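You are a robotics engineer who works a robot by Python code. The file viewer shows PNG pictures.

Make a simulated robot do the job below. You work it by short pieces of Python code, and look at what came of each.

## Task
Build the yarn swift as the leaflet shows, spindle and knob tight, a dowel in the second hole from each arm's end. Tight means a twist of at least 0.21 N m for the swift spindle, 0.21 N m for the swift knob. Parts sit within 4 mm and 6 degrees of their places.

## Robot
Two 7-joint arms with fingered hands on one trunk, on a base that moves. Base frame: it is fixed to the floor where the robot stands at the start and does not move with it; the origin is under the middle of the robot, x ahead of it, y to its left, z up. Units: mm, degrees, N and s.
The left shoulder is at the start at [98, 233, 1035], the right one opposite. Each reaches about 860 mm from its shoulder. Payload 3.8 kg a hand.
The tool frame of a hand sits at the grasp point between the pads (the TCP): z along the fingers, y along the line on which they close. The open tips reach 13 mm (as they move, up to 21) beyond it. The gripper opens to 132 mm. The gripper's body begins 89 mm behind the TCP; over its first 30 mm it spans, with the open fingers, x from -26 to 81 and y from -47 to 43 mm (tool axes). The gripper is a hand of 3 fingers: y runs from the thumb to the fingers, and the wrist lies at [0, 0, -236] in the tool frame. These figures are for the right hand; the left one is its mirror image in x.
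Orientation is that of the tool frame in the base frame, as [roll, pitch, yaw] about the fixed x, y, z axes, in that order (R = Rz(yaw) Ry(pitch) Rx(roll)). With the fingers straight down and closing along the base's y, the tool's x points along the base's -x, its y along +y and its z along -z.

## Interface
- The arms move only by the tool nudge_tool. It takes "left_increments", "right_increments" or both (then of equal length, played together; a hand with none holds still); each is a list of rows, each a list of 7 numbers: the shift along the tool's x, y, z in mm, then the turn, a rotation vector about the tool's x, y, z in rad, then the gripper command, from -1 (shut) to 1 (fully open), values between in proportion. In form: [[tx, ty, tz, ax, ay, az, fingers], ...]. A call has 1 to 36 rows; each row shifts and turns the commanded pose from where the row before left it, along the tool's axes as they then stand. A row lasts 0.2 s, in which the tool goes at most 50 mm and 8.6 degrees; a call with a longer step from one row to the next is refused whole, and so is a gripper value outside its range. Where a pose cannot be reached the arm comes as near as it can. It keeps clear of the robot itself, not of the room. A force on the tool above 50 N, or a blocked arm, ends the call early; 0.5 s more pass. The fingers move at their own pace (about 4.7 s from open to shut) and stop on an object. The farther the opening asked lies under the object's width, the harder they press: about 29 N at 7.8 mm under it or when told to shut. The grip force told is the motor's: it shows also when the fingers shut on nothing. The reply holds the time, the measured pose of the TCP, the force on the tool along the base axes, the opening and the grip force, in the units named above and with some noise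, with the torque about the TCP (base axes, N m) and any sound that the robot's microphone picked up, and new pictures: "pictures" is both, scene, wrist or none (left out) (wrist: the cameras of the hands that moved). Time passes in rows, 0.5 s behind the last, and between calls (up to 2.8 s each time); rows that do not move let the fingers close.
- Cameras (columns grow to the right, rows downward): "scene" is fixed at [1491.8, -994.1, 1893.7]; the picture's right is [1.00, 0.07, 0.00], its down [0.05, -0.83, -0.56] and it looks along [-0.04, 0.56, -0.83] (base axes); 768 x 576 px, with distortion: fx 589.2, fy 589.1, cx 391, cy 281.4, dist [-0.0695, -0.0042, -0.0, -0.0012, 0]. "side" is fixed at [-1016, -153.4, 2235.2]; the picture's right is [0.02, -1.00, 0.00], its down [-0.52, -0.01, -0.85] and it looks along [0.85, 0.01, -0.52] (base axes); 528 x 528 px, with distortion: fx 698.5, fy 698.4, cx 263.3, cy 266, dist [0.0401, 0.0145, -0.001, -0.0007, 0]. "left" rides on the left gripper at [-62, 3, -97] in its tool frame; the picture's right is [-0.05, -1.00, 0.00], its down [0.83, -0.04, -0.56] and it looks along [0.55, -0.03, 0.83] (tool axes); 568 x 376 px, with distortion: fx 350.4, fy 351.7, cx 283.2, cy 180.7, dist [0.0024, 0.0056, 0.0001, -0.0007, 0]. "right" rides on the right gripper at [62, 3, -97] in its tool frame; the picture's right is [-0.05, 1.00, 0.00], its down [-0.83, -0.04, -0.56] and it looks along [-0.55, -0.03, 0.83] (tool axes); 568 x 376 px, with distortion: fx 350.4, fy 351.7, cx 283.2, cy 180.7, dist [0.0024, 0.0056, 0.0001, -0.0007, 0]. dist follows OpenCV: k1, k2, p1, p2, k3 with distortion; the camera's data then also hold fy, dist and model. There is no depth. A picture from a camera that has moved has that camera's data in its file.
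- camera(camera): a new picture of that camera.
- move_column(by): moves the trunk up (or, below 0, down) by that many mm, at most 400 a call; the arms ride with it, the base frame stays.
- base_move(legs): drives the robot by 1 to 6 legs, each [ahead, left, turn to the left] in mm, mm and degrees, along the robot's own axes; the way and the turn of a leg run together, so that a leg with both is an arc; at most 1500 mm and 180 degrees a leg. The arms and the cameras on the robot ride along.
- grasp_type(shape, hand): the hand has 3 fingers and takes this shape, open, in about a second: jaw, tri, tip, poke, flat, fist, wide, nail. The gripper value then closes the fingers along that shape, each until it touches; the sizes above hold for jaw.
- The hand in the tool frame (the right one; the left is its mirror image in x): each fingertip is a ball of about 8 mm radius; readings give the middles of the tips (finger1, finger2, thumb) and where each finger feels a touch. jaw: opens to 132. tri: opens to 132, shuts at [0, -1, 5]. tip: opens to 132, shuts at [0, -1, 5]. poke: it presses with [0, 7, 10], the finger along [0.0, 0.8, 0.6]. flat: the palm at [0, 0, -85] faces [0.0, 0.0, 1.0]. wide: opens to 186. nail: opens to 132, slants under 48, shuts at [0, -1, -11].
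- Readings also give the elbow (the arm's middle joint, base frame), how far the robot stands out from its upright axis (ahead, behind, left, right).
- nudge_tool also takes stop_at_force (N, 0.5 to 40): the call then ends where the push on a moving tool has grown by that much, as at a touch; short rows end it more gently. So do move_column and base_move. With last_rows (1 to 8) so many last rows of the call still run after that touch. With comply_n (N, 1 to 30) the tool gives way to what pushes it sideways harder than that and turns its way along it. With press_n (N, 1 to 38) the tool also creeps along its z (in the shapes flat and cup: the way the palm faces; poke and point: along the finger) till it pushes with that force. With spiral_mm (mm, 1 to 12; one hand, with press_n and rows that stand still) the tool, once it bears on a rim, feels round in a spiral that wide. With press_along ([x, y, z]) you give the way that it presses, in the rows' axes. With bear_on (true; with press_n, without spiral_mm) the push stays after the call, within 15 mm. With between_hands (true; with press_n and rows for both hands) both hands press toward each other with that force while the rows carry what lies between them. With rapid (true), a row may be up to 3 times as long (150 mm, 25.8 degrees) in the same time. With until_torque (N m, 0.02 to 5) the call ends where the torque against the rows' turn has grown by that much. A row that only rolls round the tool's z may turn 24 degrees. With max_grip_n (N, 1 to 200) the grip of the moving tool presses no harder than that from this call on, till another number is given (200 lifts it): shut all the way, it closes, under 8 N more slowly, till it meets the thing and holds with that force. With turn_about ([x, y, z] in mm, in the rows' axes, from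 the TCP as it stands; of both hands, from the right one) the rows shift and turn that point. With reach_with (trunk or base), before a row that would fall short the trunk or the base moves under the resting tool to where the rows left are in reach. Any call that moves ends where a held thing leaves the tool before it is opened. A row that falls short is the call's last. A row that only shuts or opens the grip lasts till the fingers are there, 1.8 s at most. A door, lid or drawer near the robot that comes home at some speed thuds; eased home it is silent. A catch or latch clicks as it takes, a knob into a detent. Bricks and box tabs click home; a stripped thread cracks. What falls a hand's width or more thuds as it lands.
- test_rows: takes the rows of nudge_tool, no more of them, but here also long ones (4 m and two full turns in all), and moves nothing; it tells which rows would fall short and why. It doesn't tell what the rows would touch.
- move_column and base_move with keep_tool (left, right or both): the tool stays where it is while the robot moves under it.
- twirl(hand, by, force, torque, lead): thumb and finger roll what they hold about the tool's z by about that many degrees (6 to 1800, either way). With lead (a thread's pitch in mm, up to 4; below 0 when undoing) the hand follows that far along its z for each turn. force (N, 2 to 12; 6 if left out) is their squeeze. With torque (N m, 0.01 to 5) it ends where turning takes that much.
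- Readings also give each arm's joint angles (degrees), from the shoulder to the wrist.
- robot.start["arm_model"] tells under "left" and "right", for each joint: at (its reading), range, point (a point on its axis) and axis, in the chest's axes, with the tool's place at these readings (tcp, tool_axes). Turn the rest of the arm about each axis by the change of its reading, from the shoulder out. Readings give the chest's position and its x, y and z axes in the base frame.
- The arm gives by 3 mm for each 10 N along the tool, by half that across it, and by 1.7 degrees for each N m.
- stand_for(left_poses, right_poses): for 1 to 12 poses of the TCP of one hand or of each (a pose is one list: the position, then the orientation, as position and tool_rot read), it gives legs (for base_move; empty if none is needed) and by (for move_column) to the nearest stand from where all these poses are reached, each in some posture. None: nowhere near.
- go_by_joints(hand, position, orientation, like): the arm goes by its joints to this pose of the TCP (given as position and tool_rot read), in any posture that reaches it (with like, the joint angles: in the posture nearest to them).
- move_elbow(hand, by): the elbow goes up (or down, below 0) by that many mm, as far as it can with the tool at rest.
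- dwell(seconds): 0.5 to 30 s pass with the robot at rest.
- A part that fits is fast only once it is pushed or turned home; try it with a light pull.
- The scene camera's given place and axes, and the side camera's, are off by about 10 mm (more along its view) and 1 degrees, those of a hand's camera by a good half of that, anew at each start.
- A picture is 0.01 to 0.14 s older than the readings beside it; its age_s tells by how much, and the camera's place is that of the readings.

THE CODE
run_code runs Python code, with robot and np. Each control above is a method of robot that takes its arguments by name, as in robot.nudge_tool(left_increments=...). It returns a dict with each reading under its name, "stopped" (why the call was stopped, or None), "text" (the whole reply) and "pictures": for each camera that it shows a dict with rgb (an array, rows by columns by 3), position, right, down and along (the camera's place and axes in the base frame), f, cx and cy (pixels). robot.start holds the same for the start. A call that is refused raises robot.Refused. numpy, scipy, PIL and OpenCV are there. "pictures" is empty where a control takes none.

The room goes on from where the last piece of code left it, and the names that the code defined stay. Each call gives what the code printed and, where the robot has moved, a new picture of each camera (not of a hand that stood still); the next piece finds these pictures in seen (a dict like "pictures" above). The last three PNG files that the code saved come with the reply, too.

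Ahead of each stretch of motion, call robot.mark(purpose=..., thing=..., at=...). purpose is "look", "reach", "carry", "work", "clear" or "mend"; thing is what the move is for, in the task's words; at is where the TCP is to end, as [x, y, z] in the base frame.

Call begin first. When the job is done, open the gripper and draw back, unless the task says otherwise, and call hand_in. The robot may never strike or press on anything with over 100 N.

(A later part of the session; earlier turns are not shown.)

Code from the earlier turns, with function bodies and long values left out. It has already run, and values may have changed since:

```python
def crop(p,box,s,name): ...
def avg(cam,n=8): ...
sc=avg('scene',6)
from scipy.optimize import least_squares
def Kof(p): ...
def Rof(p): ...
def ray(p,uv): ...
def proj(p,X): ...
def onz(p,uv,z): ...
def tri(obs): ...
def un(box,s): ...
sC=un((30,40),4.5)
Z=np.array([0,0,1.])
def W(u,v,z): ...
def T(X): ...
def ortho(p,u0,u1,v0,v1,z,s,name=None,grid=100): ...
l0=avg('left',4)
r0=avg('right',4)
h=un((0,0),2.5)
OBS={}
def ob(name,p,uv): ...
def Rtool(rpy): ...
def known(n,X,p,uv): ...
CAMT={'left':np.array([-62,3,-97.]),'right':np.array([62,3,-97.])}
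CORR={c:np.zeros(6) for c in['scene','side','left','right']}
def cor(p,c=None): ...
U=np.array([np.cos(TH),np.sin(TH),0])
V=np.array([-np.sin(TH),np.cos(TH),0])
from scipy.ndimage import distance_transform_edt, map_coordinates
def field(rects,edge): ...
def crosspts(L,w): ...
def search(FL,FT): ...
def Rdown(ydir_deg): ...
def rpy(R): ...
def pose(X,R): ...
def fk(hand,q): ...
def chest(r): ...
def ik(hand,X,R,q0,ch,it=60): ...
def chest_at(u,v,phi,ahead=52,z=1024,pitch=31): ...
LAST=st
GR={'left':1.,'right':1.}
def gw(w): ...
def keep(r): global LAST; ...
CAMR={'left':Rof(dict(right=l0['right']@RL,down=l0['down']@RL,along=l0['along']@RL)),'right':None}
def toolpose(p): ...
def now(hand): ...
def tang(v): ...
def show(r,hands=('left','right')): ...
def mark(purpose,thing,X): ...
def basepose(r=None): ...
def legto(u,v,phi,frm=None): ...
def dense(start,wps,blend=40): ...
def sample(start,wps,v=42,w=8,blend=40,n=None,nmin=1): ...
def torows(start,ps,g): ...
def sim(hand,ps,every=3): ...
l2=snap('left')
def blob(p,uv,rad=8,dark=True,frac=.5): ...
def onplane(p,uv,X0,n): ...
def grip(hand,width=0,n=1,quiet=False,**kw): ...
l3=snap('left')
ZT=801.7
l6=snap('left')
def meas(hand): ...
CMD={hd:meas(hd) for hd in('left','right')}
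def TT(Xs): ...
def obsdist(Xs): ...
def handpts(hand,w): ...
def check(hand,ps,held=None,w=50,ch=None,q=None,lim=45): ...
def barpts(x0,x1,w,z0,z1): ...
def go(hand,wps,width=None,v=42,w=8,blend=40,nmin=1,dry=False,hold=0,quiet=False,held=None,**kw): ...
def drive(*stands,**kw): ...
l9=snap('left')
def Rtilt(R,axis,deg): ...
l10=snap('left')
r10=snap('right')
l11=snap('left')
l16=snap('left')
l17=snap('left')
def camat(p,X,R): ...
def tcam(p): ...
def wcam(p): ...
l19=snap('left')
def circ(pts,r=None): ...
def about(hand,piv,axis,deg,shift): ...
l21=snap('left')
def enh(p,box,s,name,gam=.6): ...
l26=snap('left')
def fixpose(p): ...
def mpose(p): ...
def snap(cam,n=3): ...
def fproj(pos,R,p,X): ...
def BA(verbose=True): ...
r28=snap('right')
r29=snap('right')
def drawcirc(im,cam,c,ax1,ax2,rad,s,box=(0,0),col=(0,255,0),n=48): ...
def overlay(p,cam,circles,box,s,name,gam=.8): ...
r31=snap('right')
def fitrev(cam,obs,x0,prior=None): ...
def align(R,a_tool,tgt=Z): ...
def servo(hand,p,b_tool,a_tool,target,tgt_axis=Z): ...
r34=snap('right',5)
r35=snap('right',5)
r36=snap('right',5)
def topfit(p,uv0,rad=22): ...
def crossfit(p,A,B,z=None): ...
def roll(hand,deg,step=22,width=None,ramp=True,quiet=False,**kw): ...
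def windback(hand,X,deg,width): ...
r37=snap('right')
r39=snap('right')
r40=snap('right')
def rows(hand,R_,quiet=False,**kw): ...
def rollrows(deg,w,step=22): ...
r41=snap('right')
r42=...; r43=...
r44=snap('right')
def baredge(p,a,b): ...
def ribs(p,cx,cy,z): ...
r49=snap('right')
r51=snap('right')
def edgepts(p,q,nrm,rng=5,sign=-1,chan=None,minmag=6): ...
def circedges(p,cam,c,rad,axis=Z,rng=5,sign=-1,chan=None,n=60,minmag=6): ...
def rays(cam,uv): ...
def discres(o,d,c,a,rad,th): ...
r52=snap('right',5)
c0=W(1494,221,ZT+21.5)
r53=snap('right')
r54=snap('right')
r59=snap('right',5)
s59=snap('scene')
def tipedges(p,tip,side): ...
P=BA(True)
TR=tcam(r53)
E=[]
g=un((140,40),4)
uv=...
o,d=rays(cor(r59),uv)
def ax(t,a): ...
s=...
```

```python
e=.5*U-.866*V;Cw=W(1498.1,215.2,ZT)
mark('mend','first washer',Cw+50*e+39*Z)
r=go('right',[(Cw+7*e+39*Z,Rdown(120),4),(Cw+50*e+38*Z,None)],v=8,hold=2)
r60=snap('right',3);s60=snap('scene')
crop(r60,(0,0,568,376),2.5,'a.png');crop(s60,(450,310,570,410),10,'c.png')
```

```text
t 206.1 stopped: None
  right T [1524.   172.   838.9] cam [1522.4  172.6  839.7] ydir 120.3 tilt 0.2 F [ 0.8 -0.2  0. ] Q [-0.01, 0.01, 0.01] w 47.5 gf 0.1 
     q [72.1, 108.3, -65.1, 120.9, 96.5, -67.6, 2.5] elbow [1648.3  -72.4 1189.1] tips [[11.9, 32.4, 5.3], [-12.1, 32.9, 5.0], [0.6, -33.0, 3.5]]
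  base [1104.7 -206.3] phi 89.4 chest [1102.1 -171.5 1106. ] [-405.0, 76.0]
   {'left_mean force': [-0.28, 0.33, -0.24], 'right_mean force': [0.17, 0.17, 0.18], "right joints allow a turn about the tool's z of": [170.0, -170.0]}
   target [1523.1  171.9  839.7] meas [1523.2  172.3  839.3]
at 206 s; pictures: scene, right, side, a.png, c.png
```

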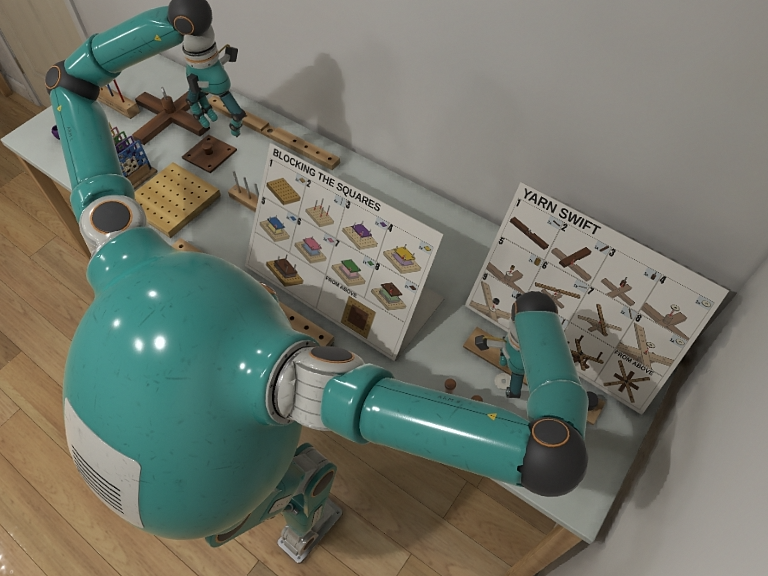

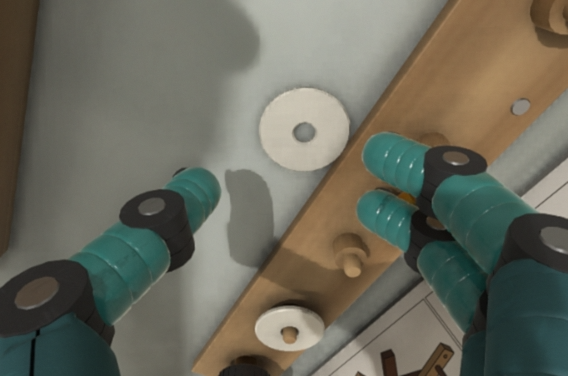

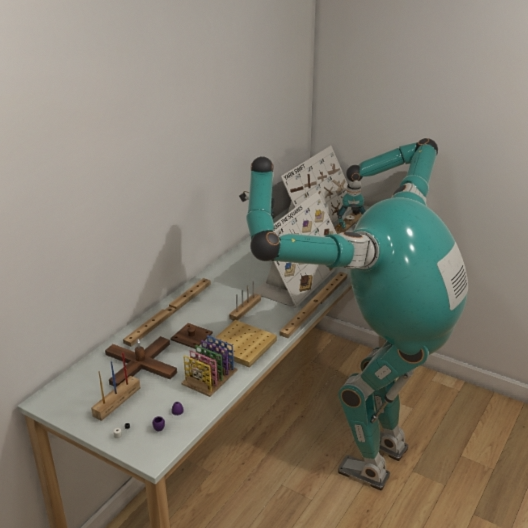

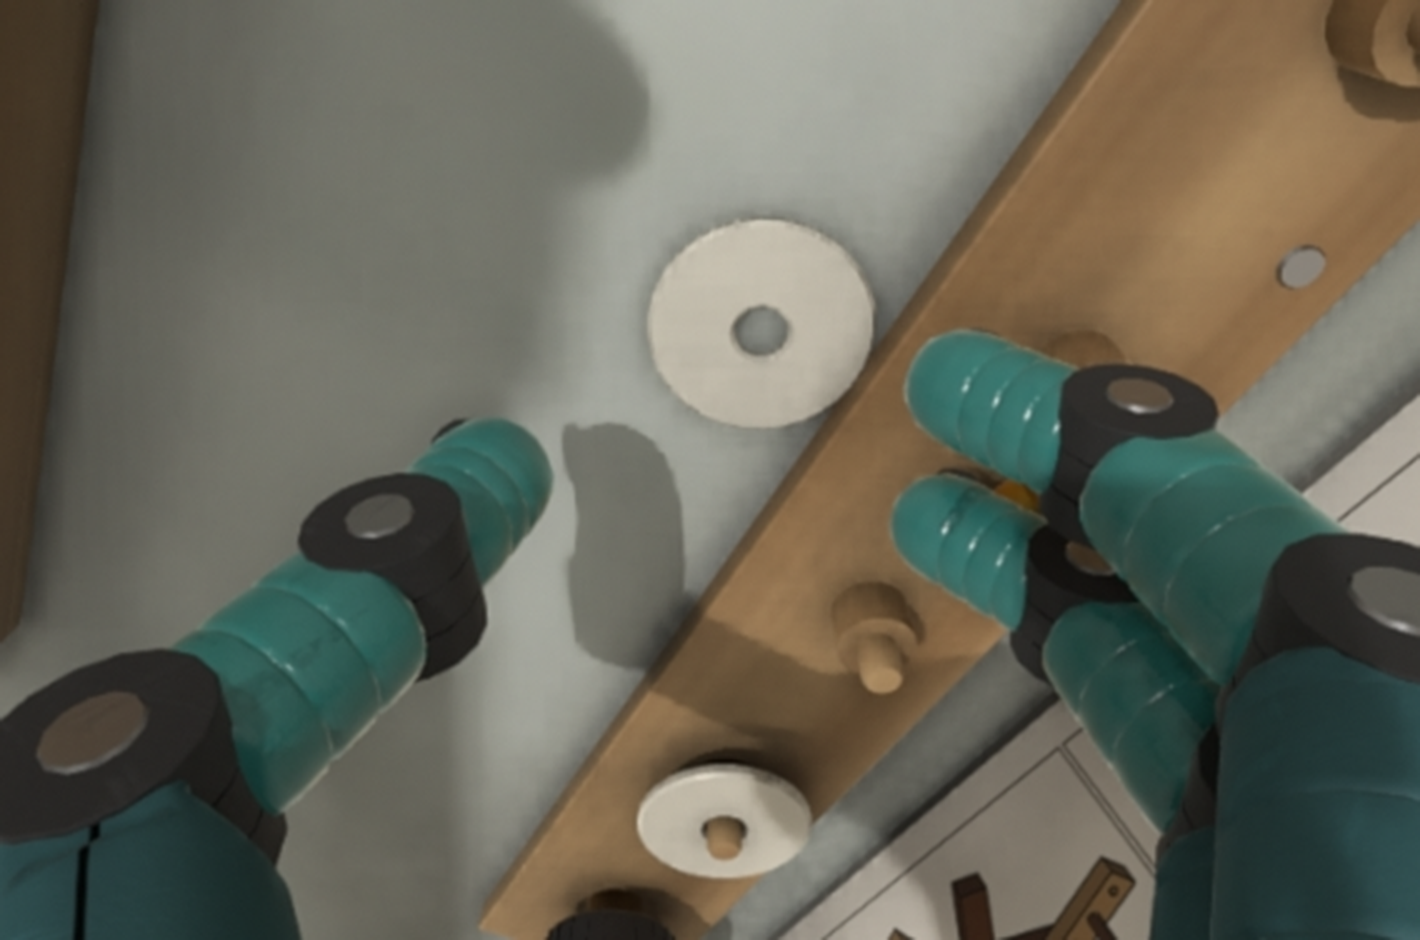

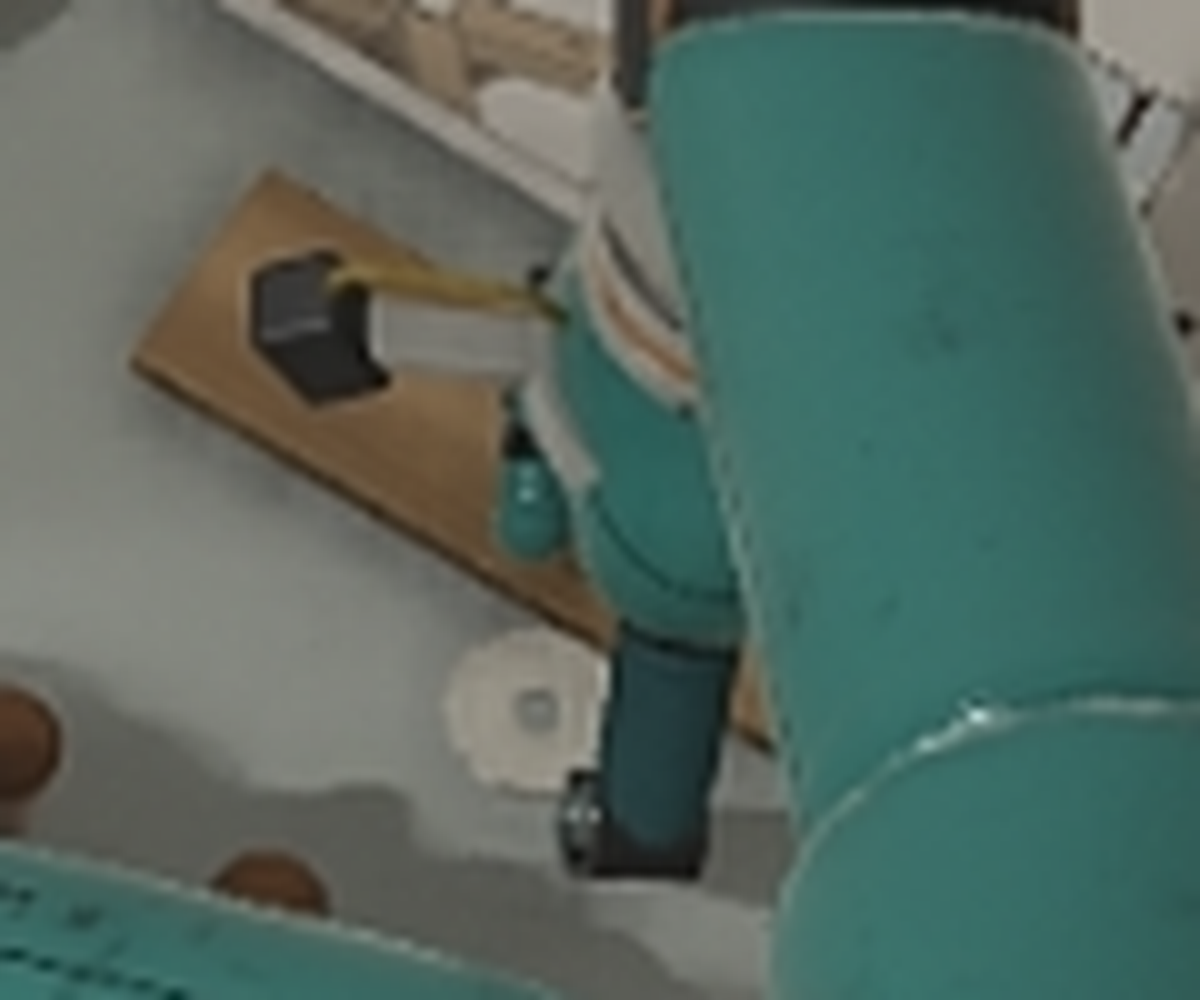

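```python
import inspect
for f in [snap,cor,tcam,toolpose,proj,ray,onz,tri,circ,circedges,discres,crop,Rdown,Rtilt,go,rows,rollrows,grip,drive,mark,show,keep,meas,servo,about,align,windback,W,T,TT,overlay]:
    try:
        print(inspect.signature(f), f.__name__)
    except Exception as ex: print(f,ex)
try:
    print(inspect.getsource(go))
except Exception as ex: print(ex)
p=snap('right',4); r61=p
from PIL import Image
Image.fromarray(p['rgb'].astype(np.uint8)).resize((1420,940),Image.LANCZOS).save('r61.png')
print(CMD['right'])
```

```text
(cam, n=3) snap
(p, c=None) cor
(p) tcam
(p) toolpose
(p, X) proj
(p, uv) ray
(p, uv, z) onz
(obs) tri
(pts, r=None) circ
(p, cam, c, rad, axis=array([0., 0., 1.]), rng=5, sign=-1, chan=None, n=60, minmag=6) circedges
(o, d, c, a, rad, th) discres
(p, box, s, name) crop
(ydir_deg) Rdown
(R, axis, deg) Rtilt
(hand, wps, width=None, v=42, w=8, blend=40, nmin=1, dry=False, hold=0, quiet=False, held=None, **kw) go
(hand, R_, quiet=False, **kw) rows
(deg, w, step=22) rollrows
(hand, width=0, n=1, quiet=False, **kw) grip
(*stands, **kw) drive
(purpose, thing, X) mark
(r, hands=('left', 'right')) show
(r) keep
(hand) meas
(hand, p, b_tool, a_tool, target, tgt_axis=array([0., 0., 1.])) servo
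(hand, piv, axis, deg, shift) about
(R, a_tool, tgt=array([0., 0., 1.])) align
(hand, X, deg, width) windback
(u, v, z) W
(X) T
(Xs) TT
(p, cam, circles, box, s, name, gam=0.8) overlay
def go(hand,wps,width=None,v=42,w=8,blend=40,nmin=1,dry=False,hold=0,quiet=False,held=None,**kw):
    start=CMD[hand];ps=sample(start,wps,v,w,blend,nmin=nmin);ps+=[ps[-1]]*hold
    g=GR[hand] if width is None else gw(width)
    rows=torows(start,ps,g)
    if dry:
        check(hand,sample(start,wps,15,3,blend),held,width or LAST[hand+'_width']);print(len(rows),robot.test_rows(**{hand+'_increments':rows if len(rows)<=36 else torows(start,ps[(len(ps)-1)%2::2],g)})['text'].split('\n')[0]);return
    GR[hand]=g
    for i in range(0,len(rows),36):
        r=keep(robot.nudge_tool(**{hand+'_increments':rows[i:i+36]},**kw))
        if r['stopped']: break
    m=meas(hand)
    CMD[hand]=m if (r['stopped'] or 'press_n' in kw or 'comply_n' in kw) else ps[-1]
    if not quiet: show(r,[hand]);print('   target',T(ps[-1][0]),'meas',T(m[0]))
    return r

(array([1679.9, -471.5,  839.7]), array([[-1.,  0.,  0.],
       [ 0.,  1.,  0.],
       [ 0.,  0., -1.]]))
at 206 s; pictures: r61.png
```

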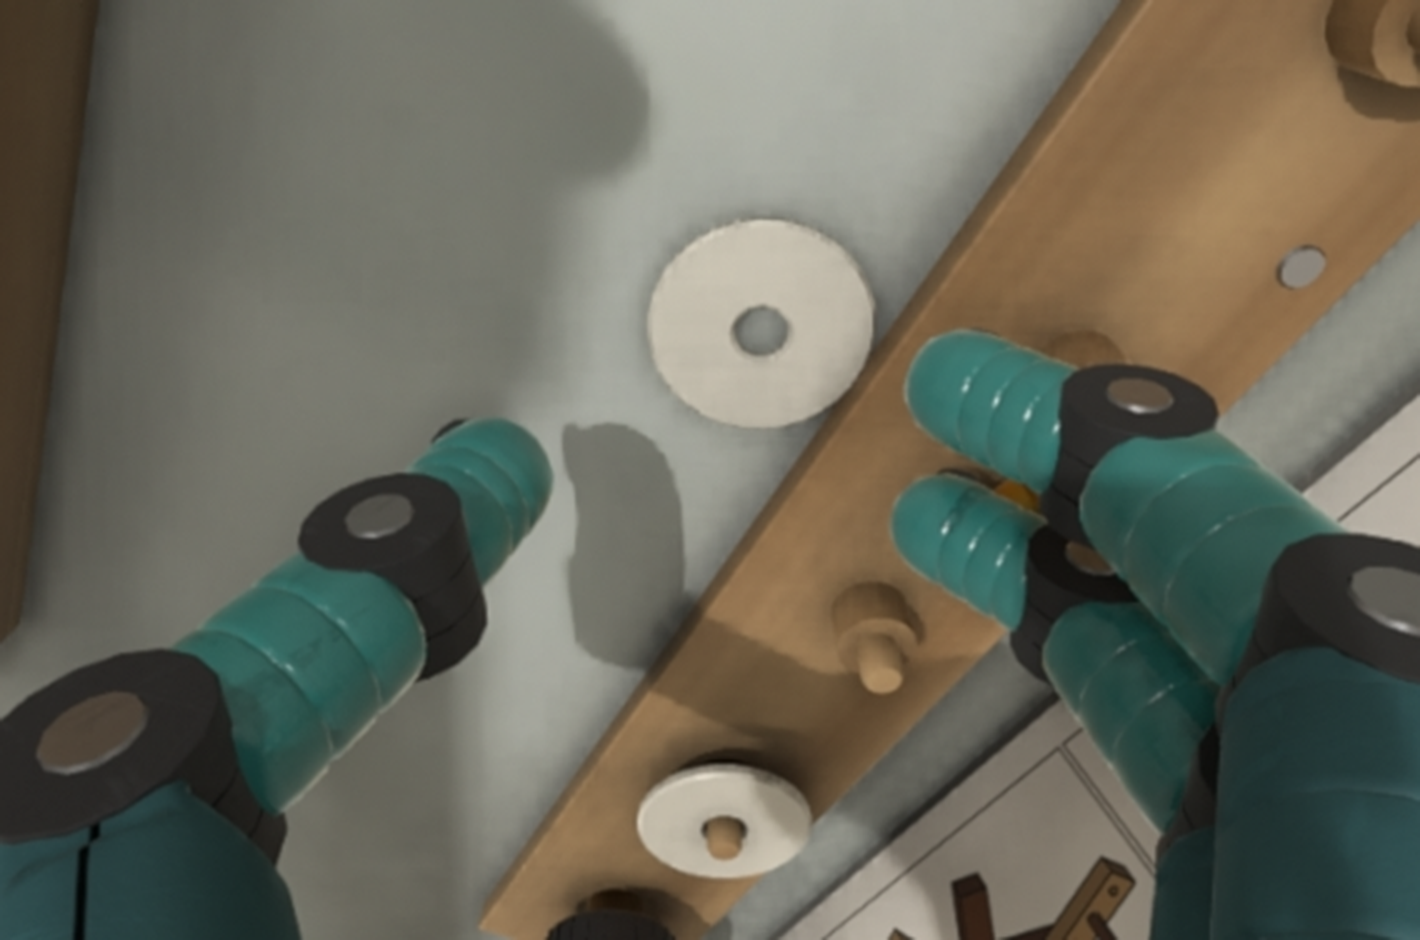

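```python
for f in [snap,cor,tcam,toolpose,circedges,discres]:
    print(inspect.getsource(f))
cam=cor(p)
c0=onz(cam,h(761,330),ZT+3);print(T(c0))
E=circedges(p,cam,c0,18.9)
print(type(E),np.shape(E))
pts=np.array([onz(cam,e_,ZT+3) for e_ in E]);cc,rr=circ(pts);print(T([*cc,0]),rr)
for uv in [(1130,0),(900,325),(700,605),(483,925)]:
    print(T(onz(cam,h(*uv),ZT+8)),T(onz(cam,h(*uv),ZT)))
show(LAST)
crop(p,(240,70,400,190),8,'a.png')
```

```text
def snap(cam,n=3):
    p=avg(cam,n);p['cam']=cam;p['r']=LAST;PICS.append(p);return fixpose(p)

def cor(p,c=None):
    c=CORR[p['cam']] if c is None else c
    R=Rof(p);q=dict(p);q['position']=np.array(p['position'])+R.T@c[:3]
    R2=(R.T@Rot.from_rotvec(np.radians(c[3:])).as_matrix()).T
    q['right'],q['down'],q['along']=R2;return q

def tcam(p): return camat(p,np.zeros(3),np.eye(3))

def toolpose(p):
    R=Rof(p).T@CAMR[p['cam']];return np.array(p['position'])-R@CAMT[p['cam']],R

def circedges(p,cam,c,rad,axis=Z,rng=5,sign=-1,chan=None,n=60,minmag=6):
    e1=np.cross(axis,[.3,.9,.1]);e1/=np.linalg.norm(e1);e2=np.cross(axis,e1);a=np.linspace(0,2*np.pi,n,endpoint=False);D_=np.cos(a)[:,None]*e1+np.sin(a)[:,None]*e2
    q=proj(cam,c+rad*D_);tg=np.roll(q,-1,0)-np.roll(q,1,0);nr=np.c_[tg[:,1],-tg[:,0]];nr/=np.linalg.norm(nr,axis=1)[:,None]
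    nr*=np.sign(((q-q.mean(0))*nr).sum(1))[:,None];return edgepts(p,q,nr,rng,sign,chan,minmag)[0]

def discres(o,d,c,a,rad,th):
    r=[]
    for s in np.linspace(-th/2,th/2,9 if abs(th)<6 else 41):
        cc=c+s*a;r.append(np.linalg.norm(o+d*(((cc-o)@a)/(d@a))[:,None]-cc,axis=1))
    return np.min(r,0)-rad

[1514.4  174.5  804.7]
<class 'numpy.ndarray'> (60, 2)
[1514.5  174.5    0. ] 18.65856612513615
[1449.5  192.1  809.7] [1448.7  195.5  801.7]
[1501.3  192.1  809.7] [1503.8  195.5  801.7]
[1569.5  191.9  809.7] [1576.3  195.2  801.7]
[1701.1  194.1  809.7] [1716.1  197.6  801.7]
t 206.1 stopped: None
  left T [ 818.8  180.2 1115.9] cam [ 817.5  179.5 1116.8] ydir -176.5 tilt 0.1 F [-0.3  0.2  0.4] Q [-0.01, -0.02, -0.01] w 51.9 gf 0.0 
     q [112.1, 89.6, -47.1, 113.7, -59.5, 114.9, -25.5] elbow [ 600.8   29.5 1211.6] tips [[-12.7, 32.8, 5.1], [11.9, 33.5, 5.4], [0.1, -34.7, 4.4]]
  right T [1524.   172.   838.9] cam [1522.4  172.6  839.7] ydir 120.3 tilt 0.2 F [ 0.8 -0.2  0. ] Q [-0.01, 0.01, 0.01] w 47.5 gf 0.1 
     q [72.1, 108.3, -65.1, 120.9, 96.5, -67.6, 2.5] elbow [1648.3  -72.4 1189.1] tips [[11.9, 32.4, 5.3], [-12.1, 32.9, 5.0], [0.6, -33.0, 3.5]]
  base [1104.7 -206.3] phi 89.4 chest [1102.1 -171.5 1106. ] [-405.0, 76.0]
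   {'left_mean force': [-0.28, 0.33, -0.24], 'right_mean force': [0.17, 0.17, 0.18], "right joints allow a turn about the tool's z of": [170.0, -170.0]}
at 206 s; pictures: a.png
```

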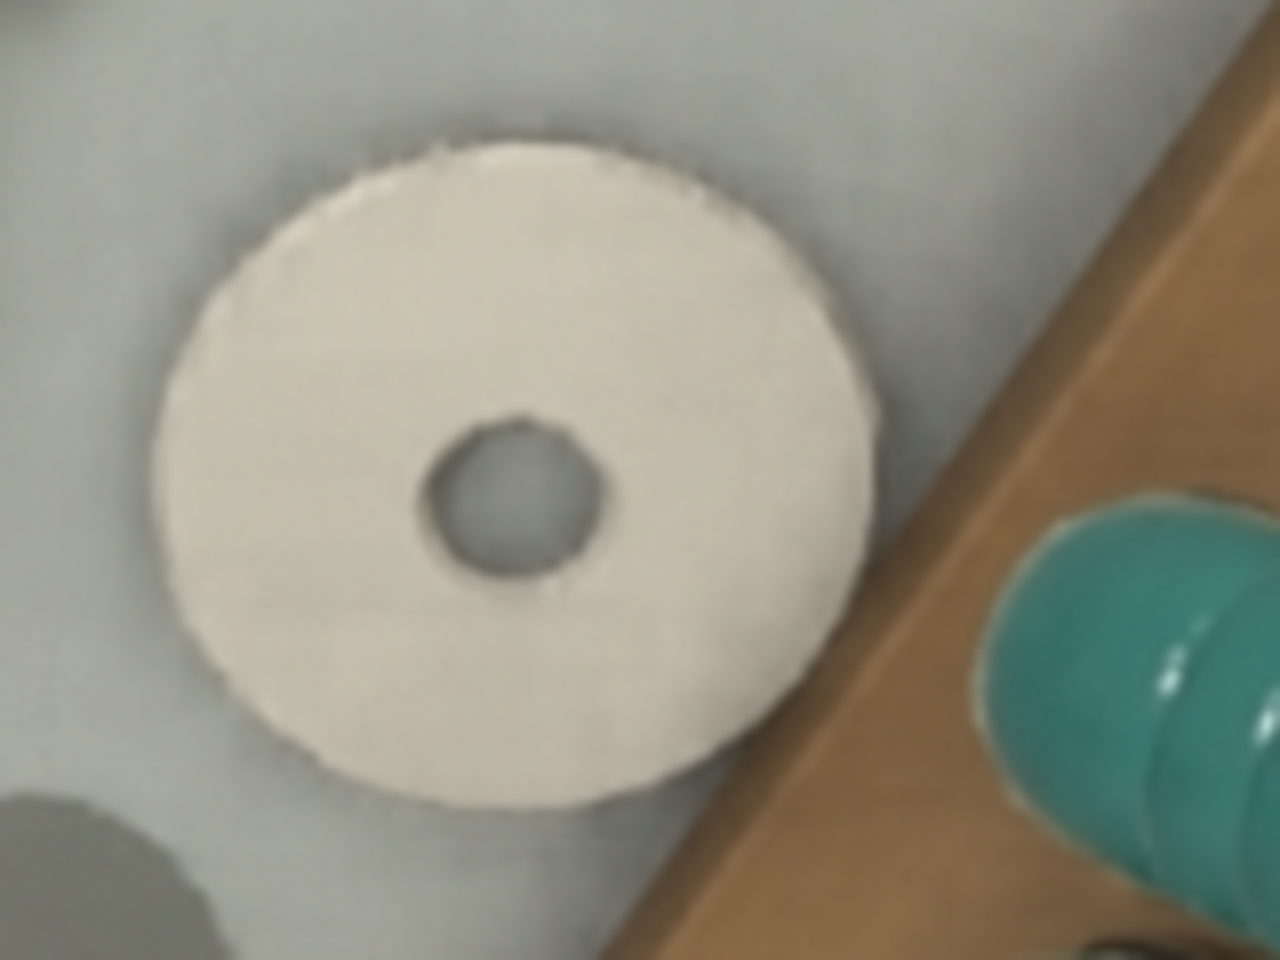

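```python
WA=np.array([1514.5,174.5])
mark('mend','first washer',W(*WA,ZT+10))
go('right',[(W(*WA,ZT+38),Rdown(190))],dry=True)
r=go('right',[(W(*WA,ZT+38),Rdown(190))],width=48)
r=keep(robot.grasp_type(shape='nail',hand='right'));GR['right']=1;show(r,['right'])
r=go('right',[(W(*WA,ZT+30),Rdown(190))],width=47,v=2,hold=11)
p=snap('right',3);r62=p
crop(p,(0,0,568,376),2.5,'a.png')
```

```text
ikerr 0.0 q [ 72. 108. -65. 122.  96. -68. -65.] elbow [1648.4  -70.  1184.1] [((15, 0), ('hand', 'pboard')), ((28, 20), ('hand', 'dowels'))]
11 every row is in reach
t 208.7 stopped: None
  right T [1514.6  175.1  839.1] cam [1515.4  174.5  840.7] ydir -169.8 tilt 0.1 F [-0.5 -0.7 -0.1] Q [-0.03, -0.02, 0.01] w 47.5 gf 0.1 
     q [70.1, 107.0, -61.9, 121.4, 95.8, -68.6, -65.6] elbow [1648.7  -73.2 1181.3] tips [[11.9, 32.4, 5.3], [-12.1, 32.9, 5.0], [0.6, -33.0, 3.5]]
  base [1104.7 -206.3] phi 89.4 chest [1102.2 -171.6 1106. ] [-405.0, 76.0]
   {"right joints allow a turn about the tool's z of": [230.0, -100.0]}
   target [1514.5  174.5  839.7] meas [1515.   174.8  839.9]
t 209.6 stopped: None
  right T [1514.5  175.   839. ] cam [1515.3  174.5  840.6] ydir -170.0 tilt 0.1 F [ 0.9 -0.6  0.5] Q [-0.02, 0.01, 0.0] w 131.7 gf 0.0 
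     q [70.1, 107.0, -62.0, 121.4, 95.8, -68.6, -65.4] elbow [1648.7  -73.2 1181.3] tips [[11.5, 72.9, 4.7], [-11.5, 71.7, 5.3], [0.3, -73.0, 5.5]]
  base [1104.7 -206.3] phi 89.4 chest [1102.1 -171.5 1106. ] [-405.0, 76.0]
t 214.7 stopped: None
  right T [1513.7  176.   831.2] cam [1513.9  175.2  833.2] ydir -170.0 tilt 0.1 F [-0.5 -0.2  0.1] Q [0.01, -0.0, 0.02] w 48.1 gf 0.0 
     q [69.4, 106.4, -62.4, 121.2, 94.8, -67.7, -65.1] elbow [1649.8  -70.2 1180.2] tips [[12.4, 32.6, -10.7], [-11.6, 31.9, -10.8], [0.4, -31.0, -12.0]]
  base [1104.7 -206.3] phi 89.4 chest [1102.1 -171.5 1106. ] [-405.0, 76.0]
   {'left_mean force': [0.18, -0.11, -0.08], 'right_mean force': [0.24, -0.05, 0.04], "right joints allow a turn about the tool's z of": [230.0, -100.0]}
   target [1514.5  174.5  831.7] meas [1513.8  175.6  832.2]
at 215 s; pictures: scene, right, side, a.png
```

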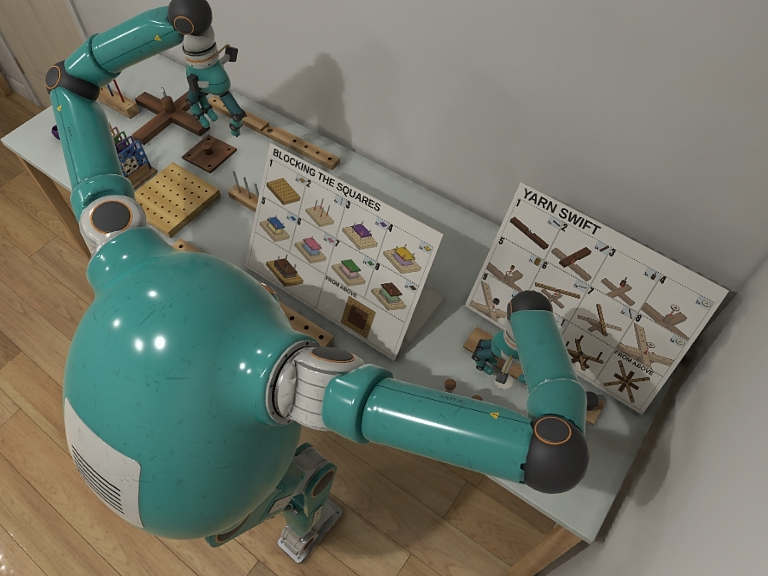

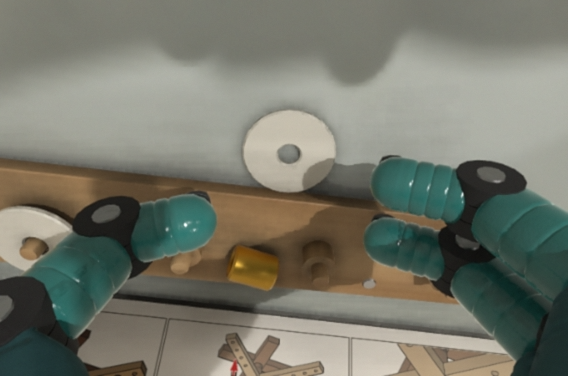

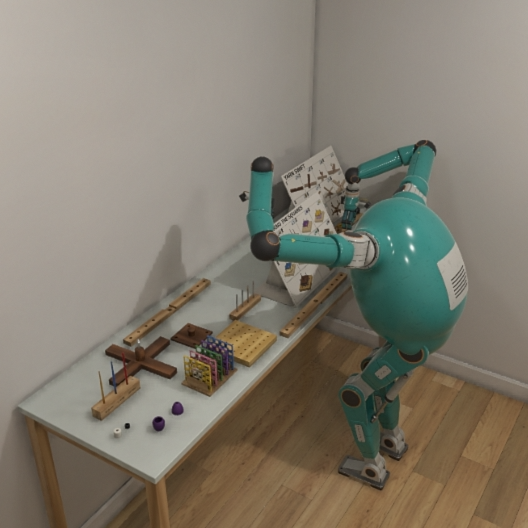

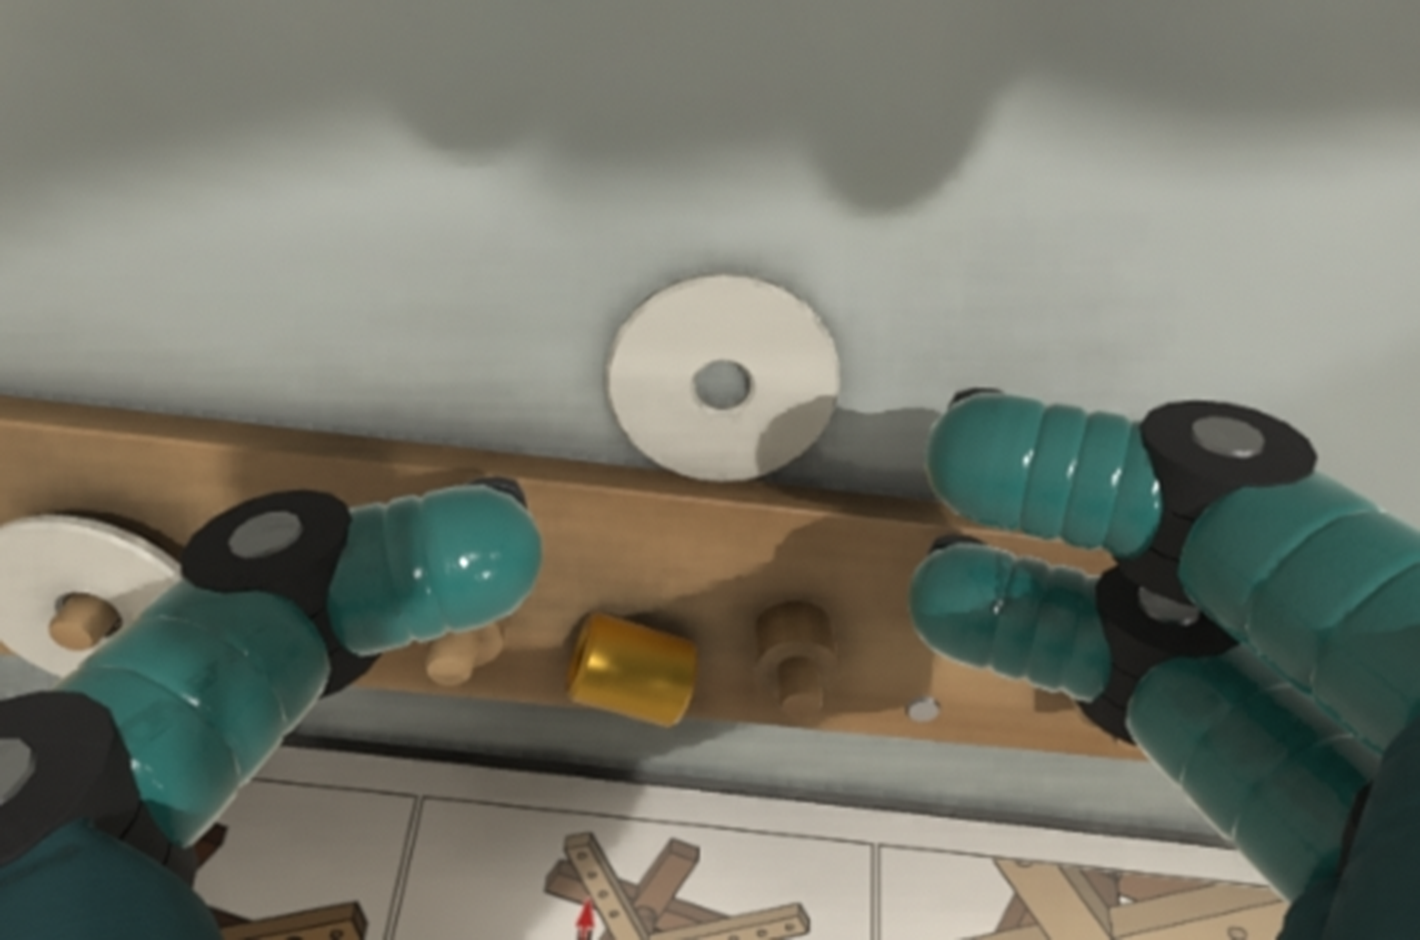

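```python
cam=cor(p)
c0=onz(cam,h(722,385),ZT+3);E=circedges(p,cam,c0,18.9)
pts=np.array([onz(cam,e_,ZT+3) for e_ in E]);cc,rr=circ(pts);print(T([*cc,0]),rr)
X,R=toolpose(p);print('washer in tool',R.T@(np.r_[cc,ZT+3]-X))
Xn,Rn=servo('right',p,np.array([0.4,0.,0]),None,np.r_[cc,ZT+4]);print(T(Xn))
r=go('right',[(Xn,Rn)],v=8,stop_at_force=4)
if not r['stopped']:
    r=rows('right',[[0,0,0,0,0,0,47]]*5,press_n=3)
p=snap('right',3);r63=p
crop(p,(0,0,568,376),2.5,'a.png')
```

```text
[1513.9  175.3    0. ] 18.832264108910504
washer in tool [ 0.2 -0.1 27.5]
[1514.5  174.6  805.2]
t 216.4 stopped: None
  right T [1513.9  174.8  803.9] cam [1514.4  174.1  804.1] ydir -170.0 tilt 0.1 F [-0.3 -0.1 -0.6] Q [-0.01, -0.01, 0.02] w 48.1 gf 0.0 
     q [67.0, 104.0, -63.8, 120.3, 91.4, -65.0, -63.9] elbow [1649.5  -60.  1164.4] tips [[12.4, 32.6, -10.7], [-11.6, 31.9, -10.8], [0.4, -31.0, -12.0]]
  base [1104.7 -206.3] phi 89.4 chest [1102.1 -171.5 1106. ] [-405.0, 76.0]
   {"right joints allow a turn about the tool's z of": [230.0, -100.0]}
   target [1514.5  174.6  805.2] meas [1514.2  174.5  804. ]
t 217.8 stopped: None
  right T [1514.1  176.2  798.2] cam [1514.   173.2  798.8] ydir -170.0 tilt 0.1 F [-0.6  0.1  0. ] Q [0.03, 0.01, 0.01] w 48.1 gf 0.0 
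     q [66.5, 103.5, -64.0, 120.1, 90.8, -64.5, -63.7] elbow [1648.5  -58.6 1164. ] tips [[12.4, 32.6, -10.7], [-11.6, 31.9, -10.8], [0.4, -31.0, -12.0]]
  base [1104.7 -206.3] phi 89.4 chest [1102.1 -171.5 1106. ] [-405.0, 76.0]
   {'left_mean force': [0.01, 0.03, -0.02], 'right_mean force': [-0.06, 0.01, 0.01], "right joints allow a turn about the tool's z of": [230.0, -100.0]}
at 218 s; pictures: scene, right, side, a.png
```

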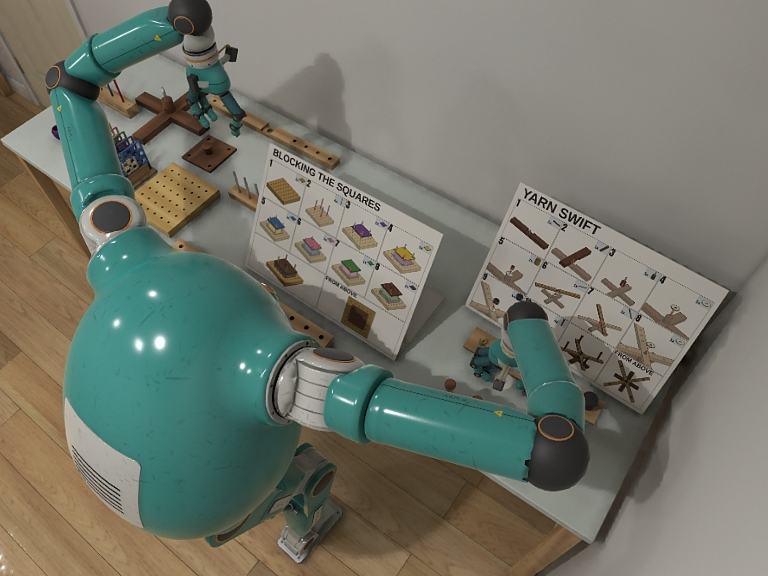

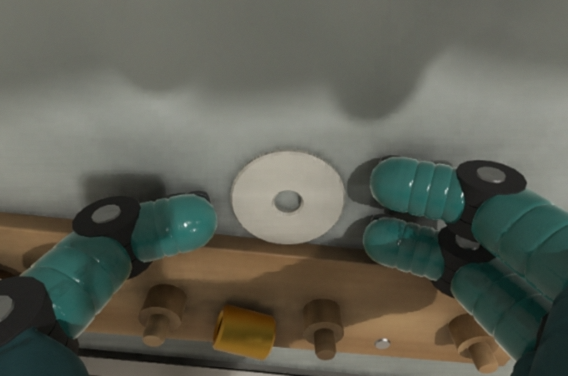

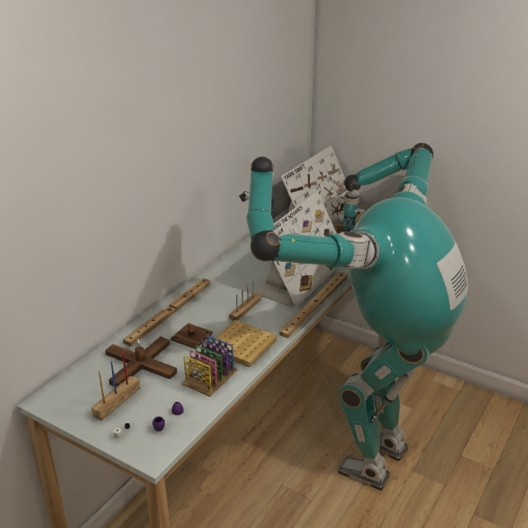

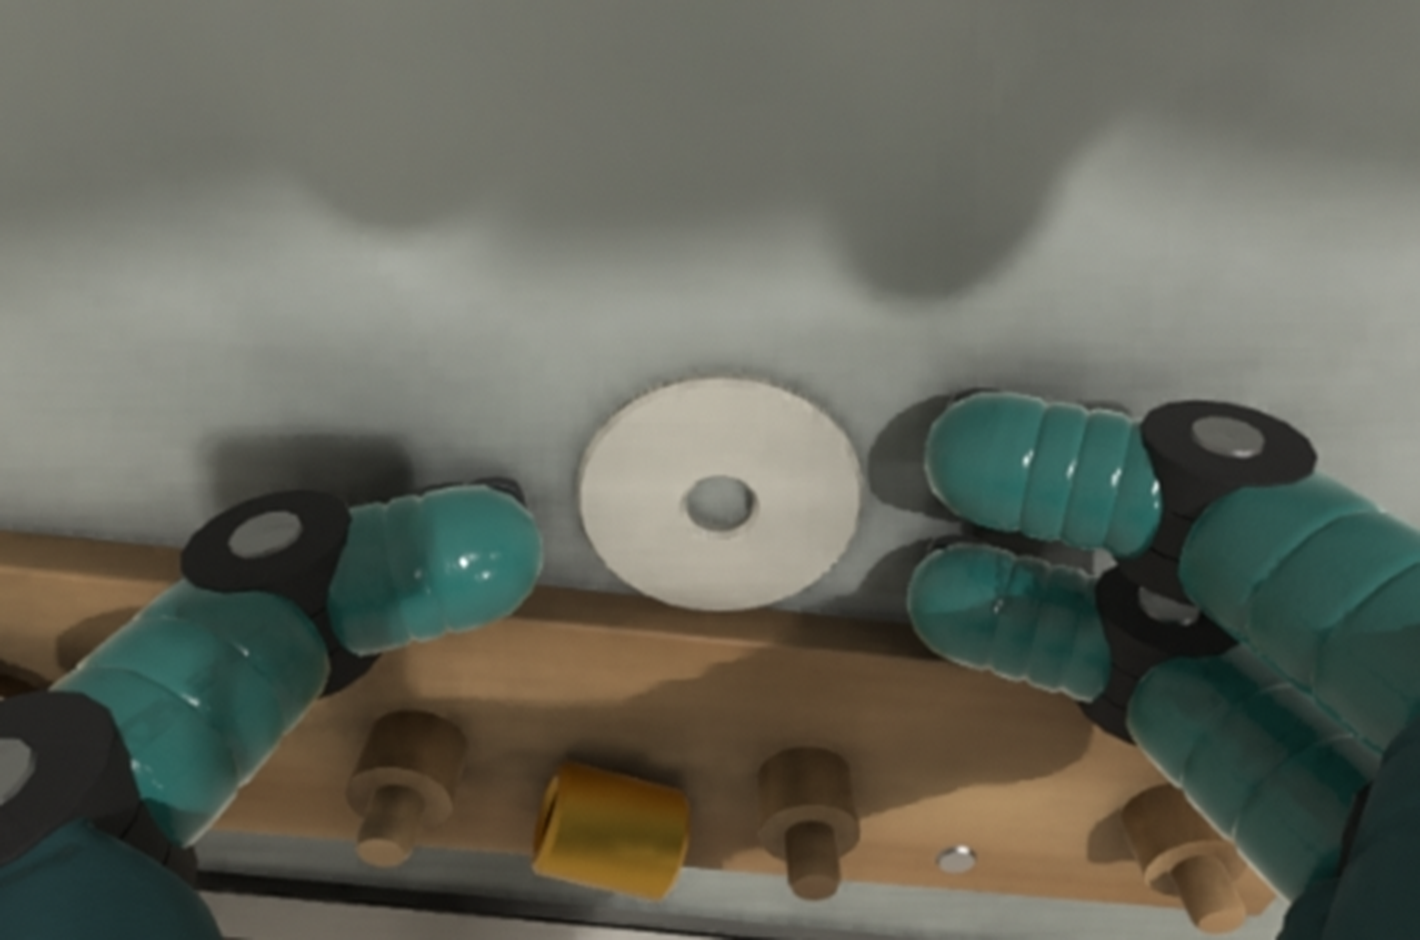

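```python
r=rows('right',[[0,0,0,0,0,0,47]]*5,press_n=3)
print(r['text'])
```

```text
t 219.3 stopped: None
  right T [1513.9  174.7  797.4] cam [1514.2  175.6  798.9] ydir -170.0 tilt 0.1 F [-0.6  0.1  3.5] Q [-0.05, 0.01, 0.0] w 48.1 gf 0.0 
     q [66.3, 103.4, -64.1, 120.0, 90.7, -64.2, -63.8] elbow [1650.6  -59.5 1162.7] tips [[12.4, 32.6, -10.7], [-11.6, 31.9, -10.8], [0.4, -31.0, -12.0]]
  base [1104.6 -206.3] phi 89.4 chest [1100.4 -173.5 1106.6] [-405.0, 76.0]
   {'left_mean force': [-0.16, 0.06, 0.14], 'right_mean force': [-0.39, 0.41, 2.42], 'right_touch': [[11.6, 27.2, -1.9], [-12.3, 28.2, -1.6], [-0.1, -28.0, -2.3]], "right joints allow a turn about the tool's z of": [230.0, -100.0]}
t: 219.3
left_position: [1080.3, -100.2, 1115.0]
left_tool_rot: [-179.9, 0.0, -117.6]
left_wrist_force: [0.6, -0.8, 0.2]
left_mean force: [-0.16, 0.06, 0.14]
left_torque: [0.03, -0.01, 0.01]
left_width: 51.9
left_grip_force: 0.1
left_shape: jaw
left_fingertips: [[-12.7, 32.8, 5.1], [11.9, 33.5, 5.4], [0.1, -34.7, 4.4]]
left_joint angles: [112.1, 89.6, -47.1, 113.7, -59.6, 114.9, -25.5]
left_elbow: [816.7, -116.9, 1211.6]
right_position: [1673.5, -464.4, 797.4]
right_tool_rot: [179.9, -0.1, -111.1]
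right_wrist_force: [-0.5, 0.4, 3.5]
right_mean force: [-0.39, 0.41, 2.42]
right_torque: [-0.04, 0.03, 0.0]
right_width: 48.1
right_grip_force: 0.0
right_shape: nail
right_fingertips: [[12.4, 32.6, -10.7], [-11.6, 31.9, -10.8], [0.4, -31.0, -12.0]]
right_touch: [[11.6, 27.2, -1.9], [-12.3, 28.2, -1.6], [-0.1, -28.0, -2.3]]
right_joint angles: [66.3, 103.4, -64.1, 120.0, 90.7, -64.2, -63.8]
right_elbow: [1669.5, -735.5, 1162.7]
right joints allow a turn about the tool's z of: [230.0, -100.0]
trunk travel left (down, up): [-405.0, 76.0]
robot x, y, heading: [1126.2, -579.1, 58.3]
stands out: [470.0, 280.0, 573.0, 622.0]
chest position: [1139.6, -548.8, 1106.6]
chest axes: [[0.4818, 0.7834, -0.3927], [-0.8519, 0.5238, -0.0003], [0.2054, 0.3346, 0.9197]]
at 219 s; pictures: scene, side
```

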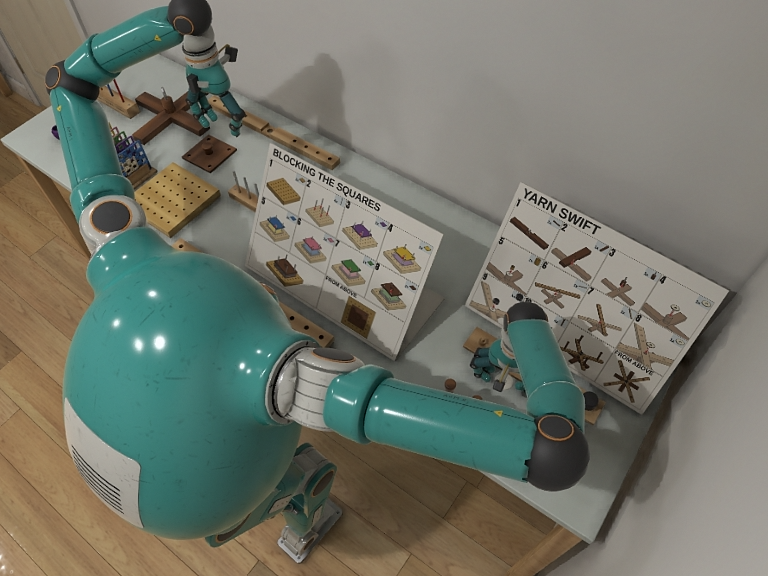

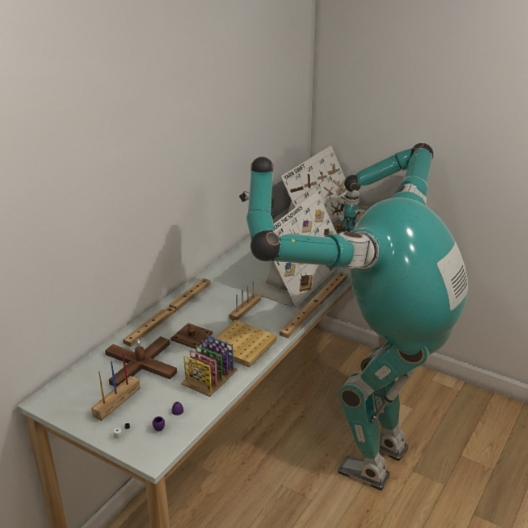

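```python
r=rows('right',[[0,0,0,0,0,0,0]]*3,press_n=3,max_grip_n=5)
p=snap('right',3);r64=p
crop(p,(100,80,468,330),3.8,'a.png')
```

```text
t 221.0 stopped: None
  right T [1514.   175.9  796.6] cam [1514.1  175.6  798.3] ydir -170.0 tilt 0.1 F [ 0.6 -1.4  2.4] Q [0.01, -0.01, 0.02] w 26.0 gf 4.5 
     q [66.3, 103.3, -64.1, 120.0, 90.5, -64.3, -63.6] elbow [1650.8  -56.1 1165.6] tips [[12.5, 19.7, -10.8], [-11.6, 20.2, -10.3], [-0.3, -25.3, -12.0]]
  base [1104.7 -206.3] phi 89.4 chest [1100.6 -173.4 1106.6] [-405.0, 76.0]
   {'left_mean force': [0.12, -0.33, -0.04], 'right_mean force': [0.23, -0.05, 2.3], 'right_touch': [[8.1, 15.7, -4.7], [-7.6, 15.8, -5.0], [-0.4, -19.2, -5.5]], "right joints allow a turn about the tool's z of": [230.0, -100.0]}
at 221 s; pictures: scene, right, side, a.png
```

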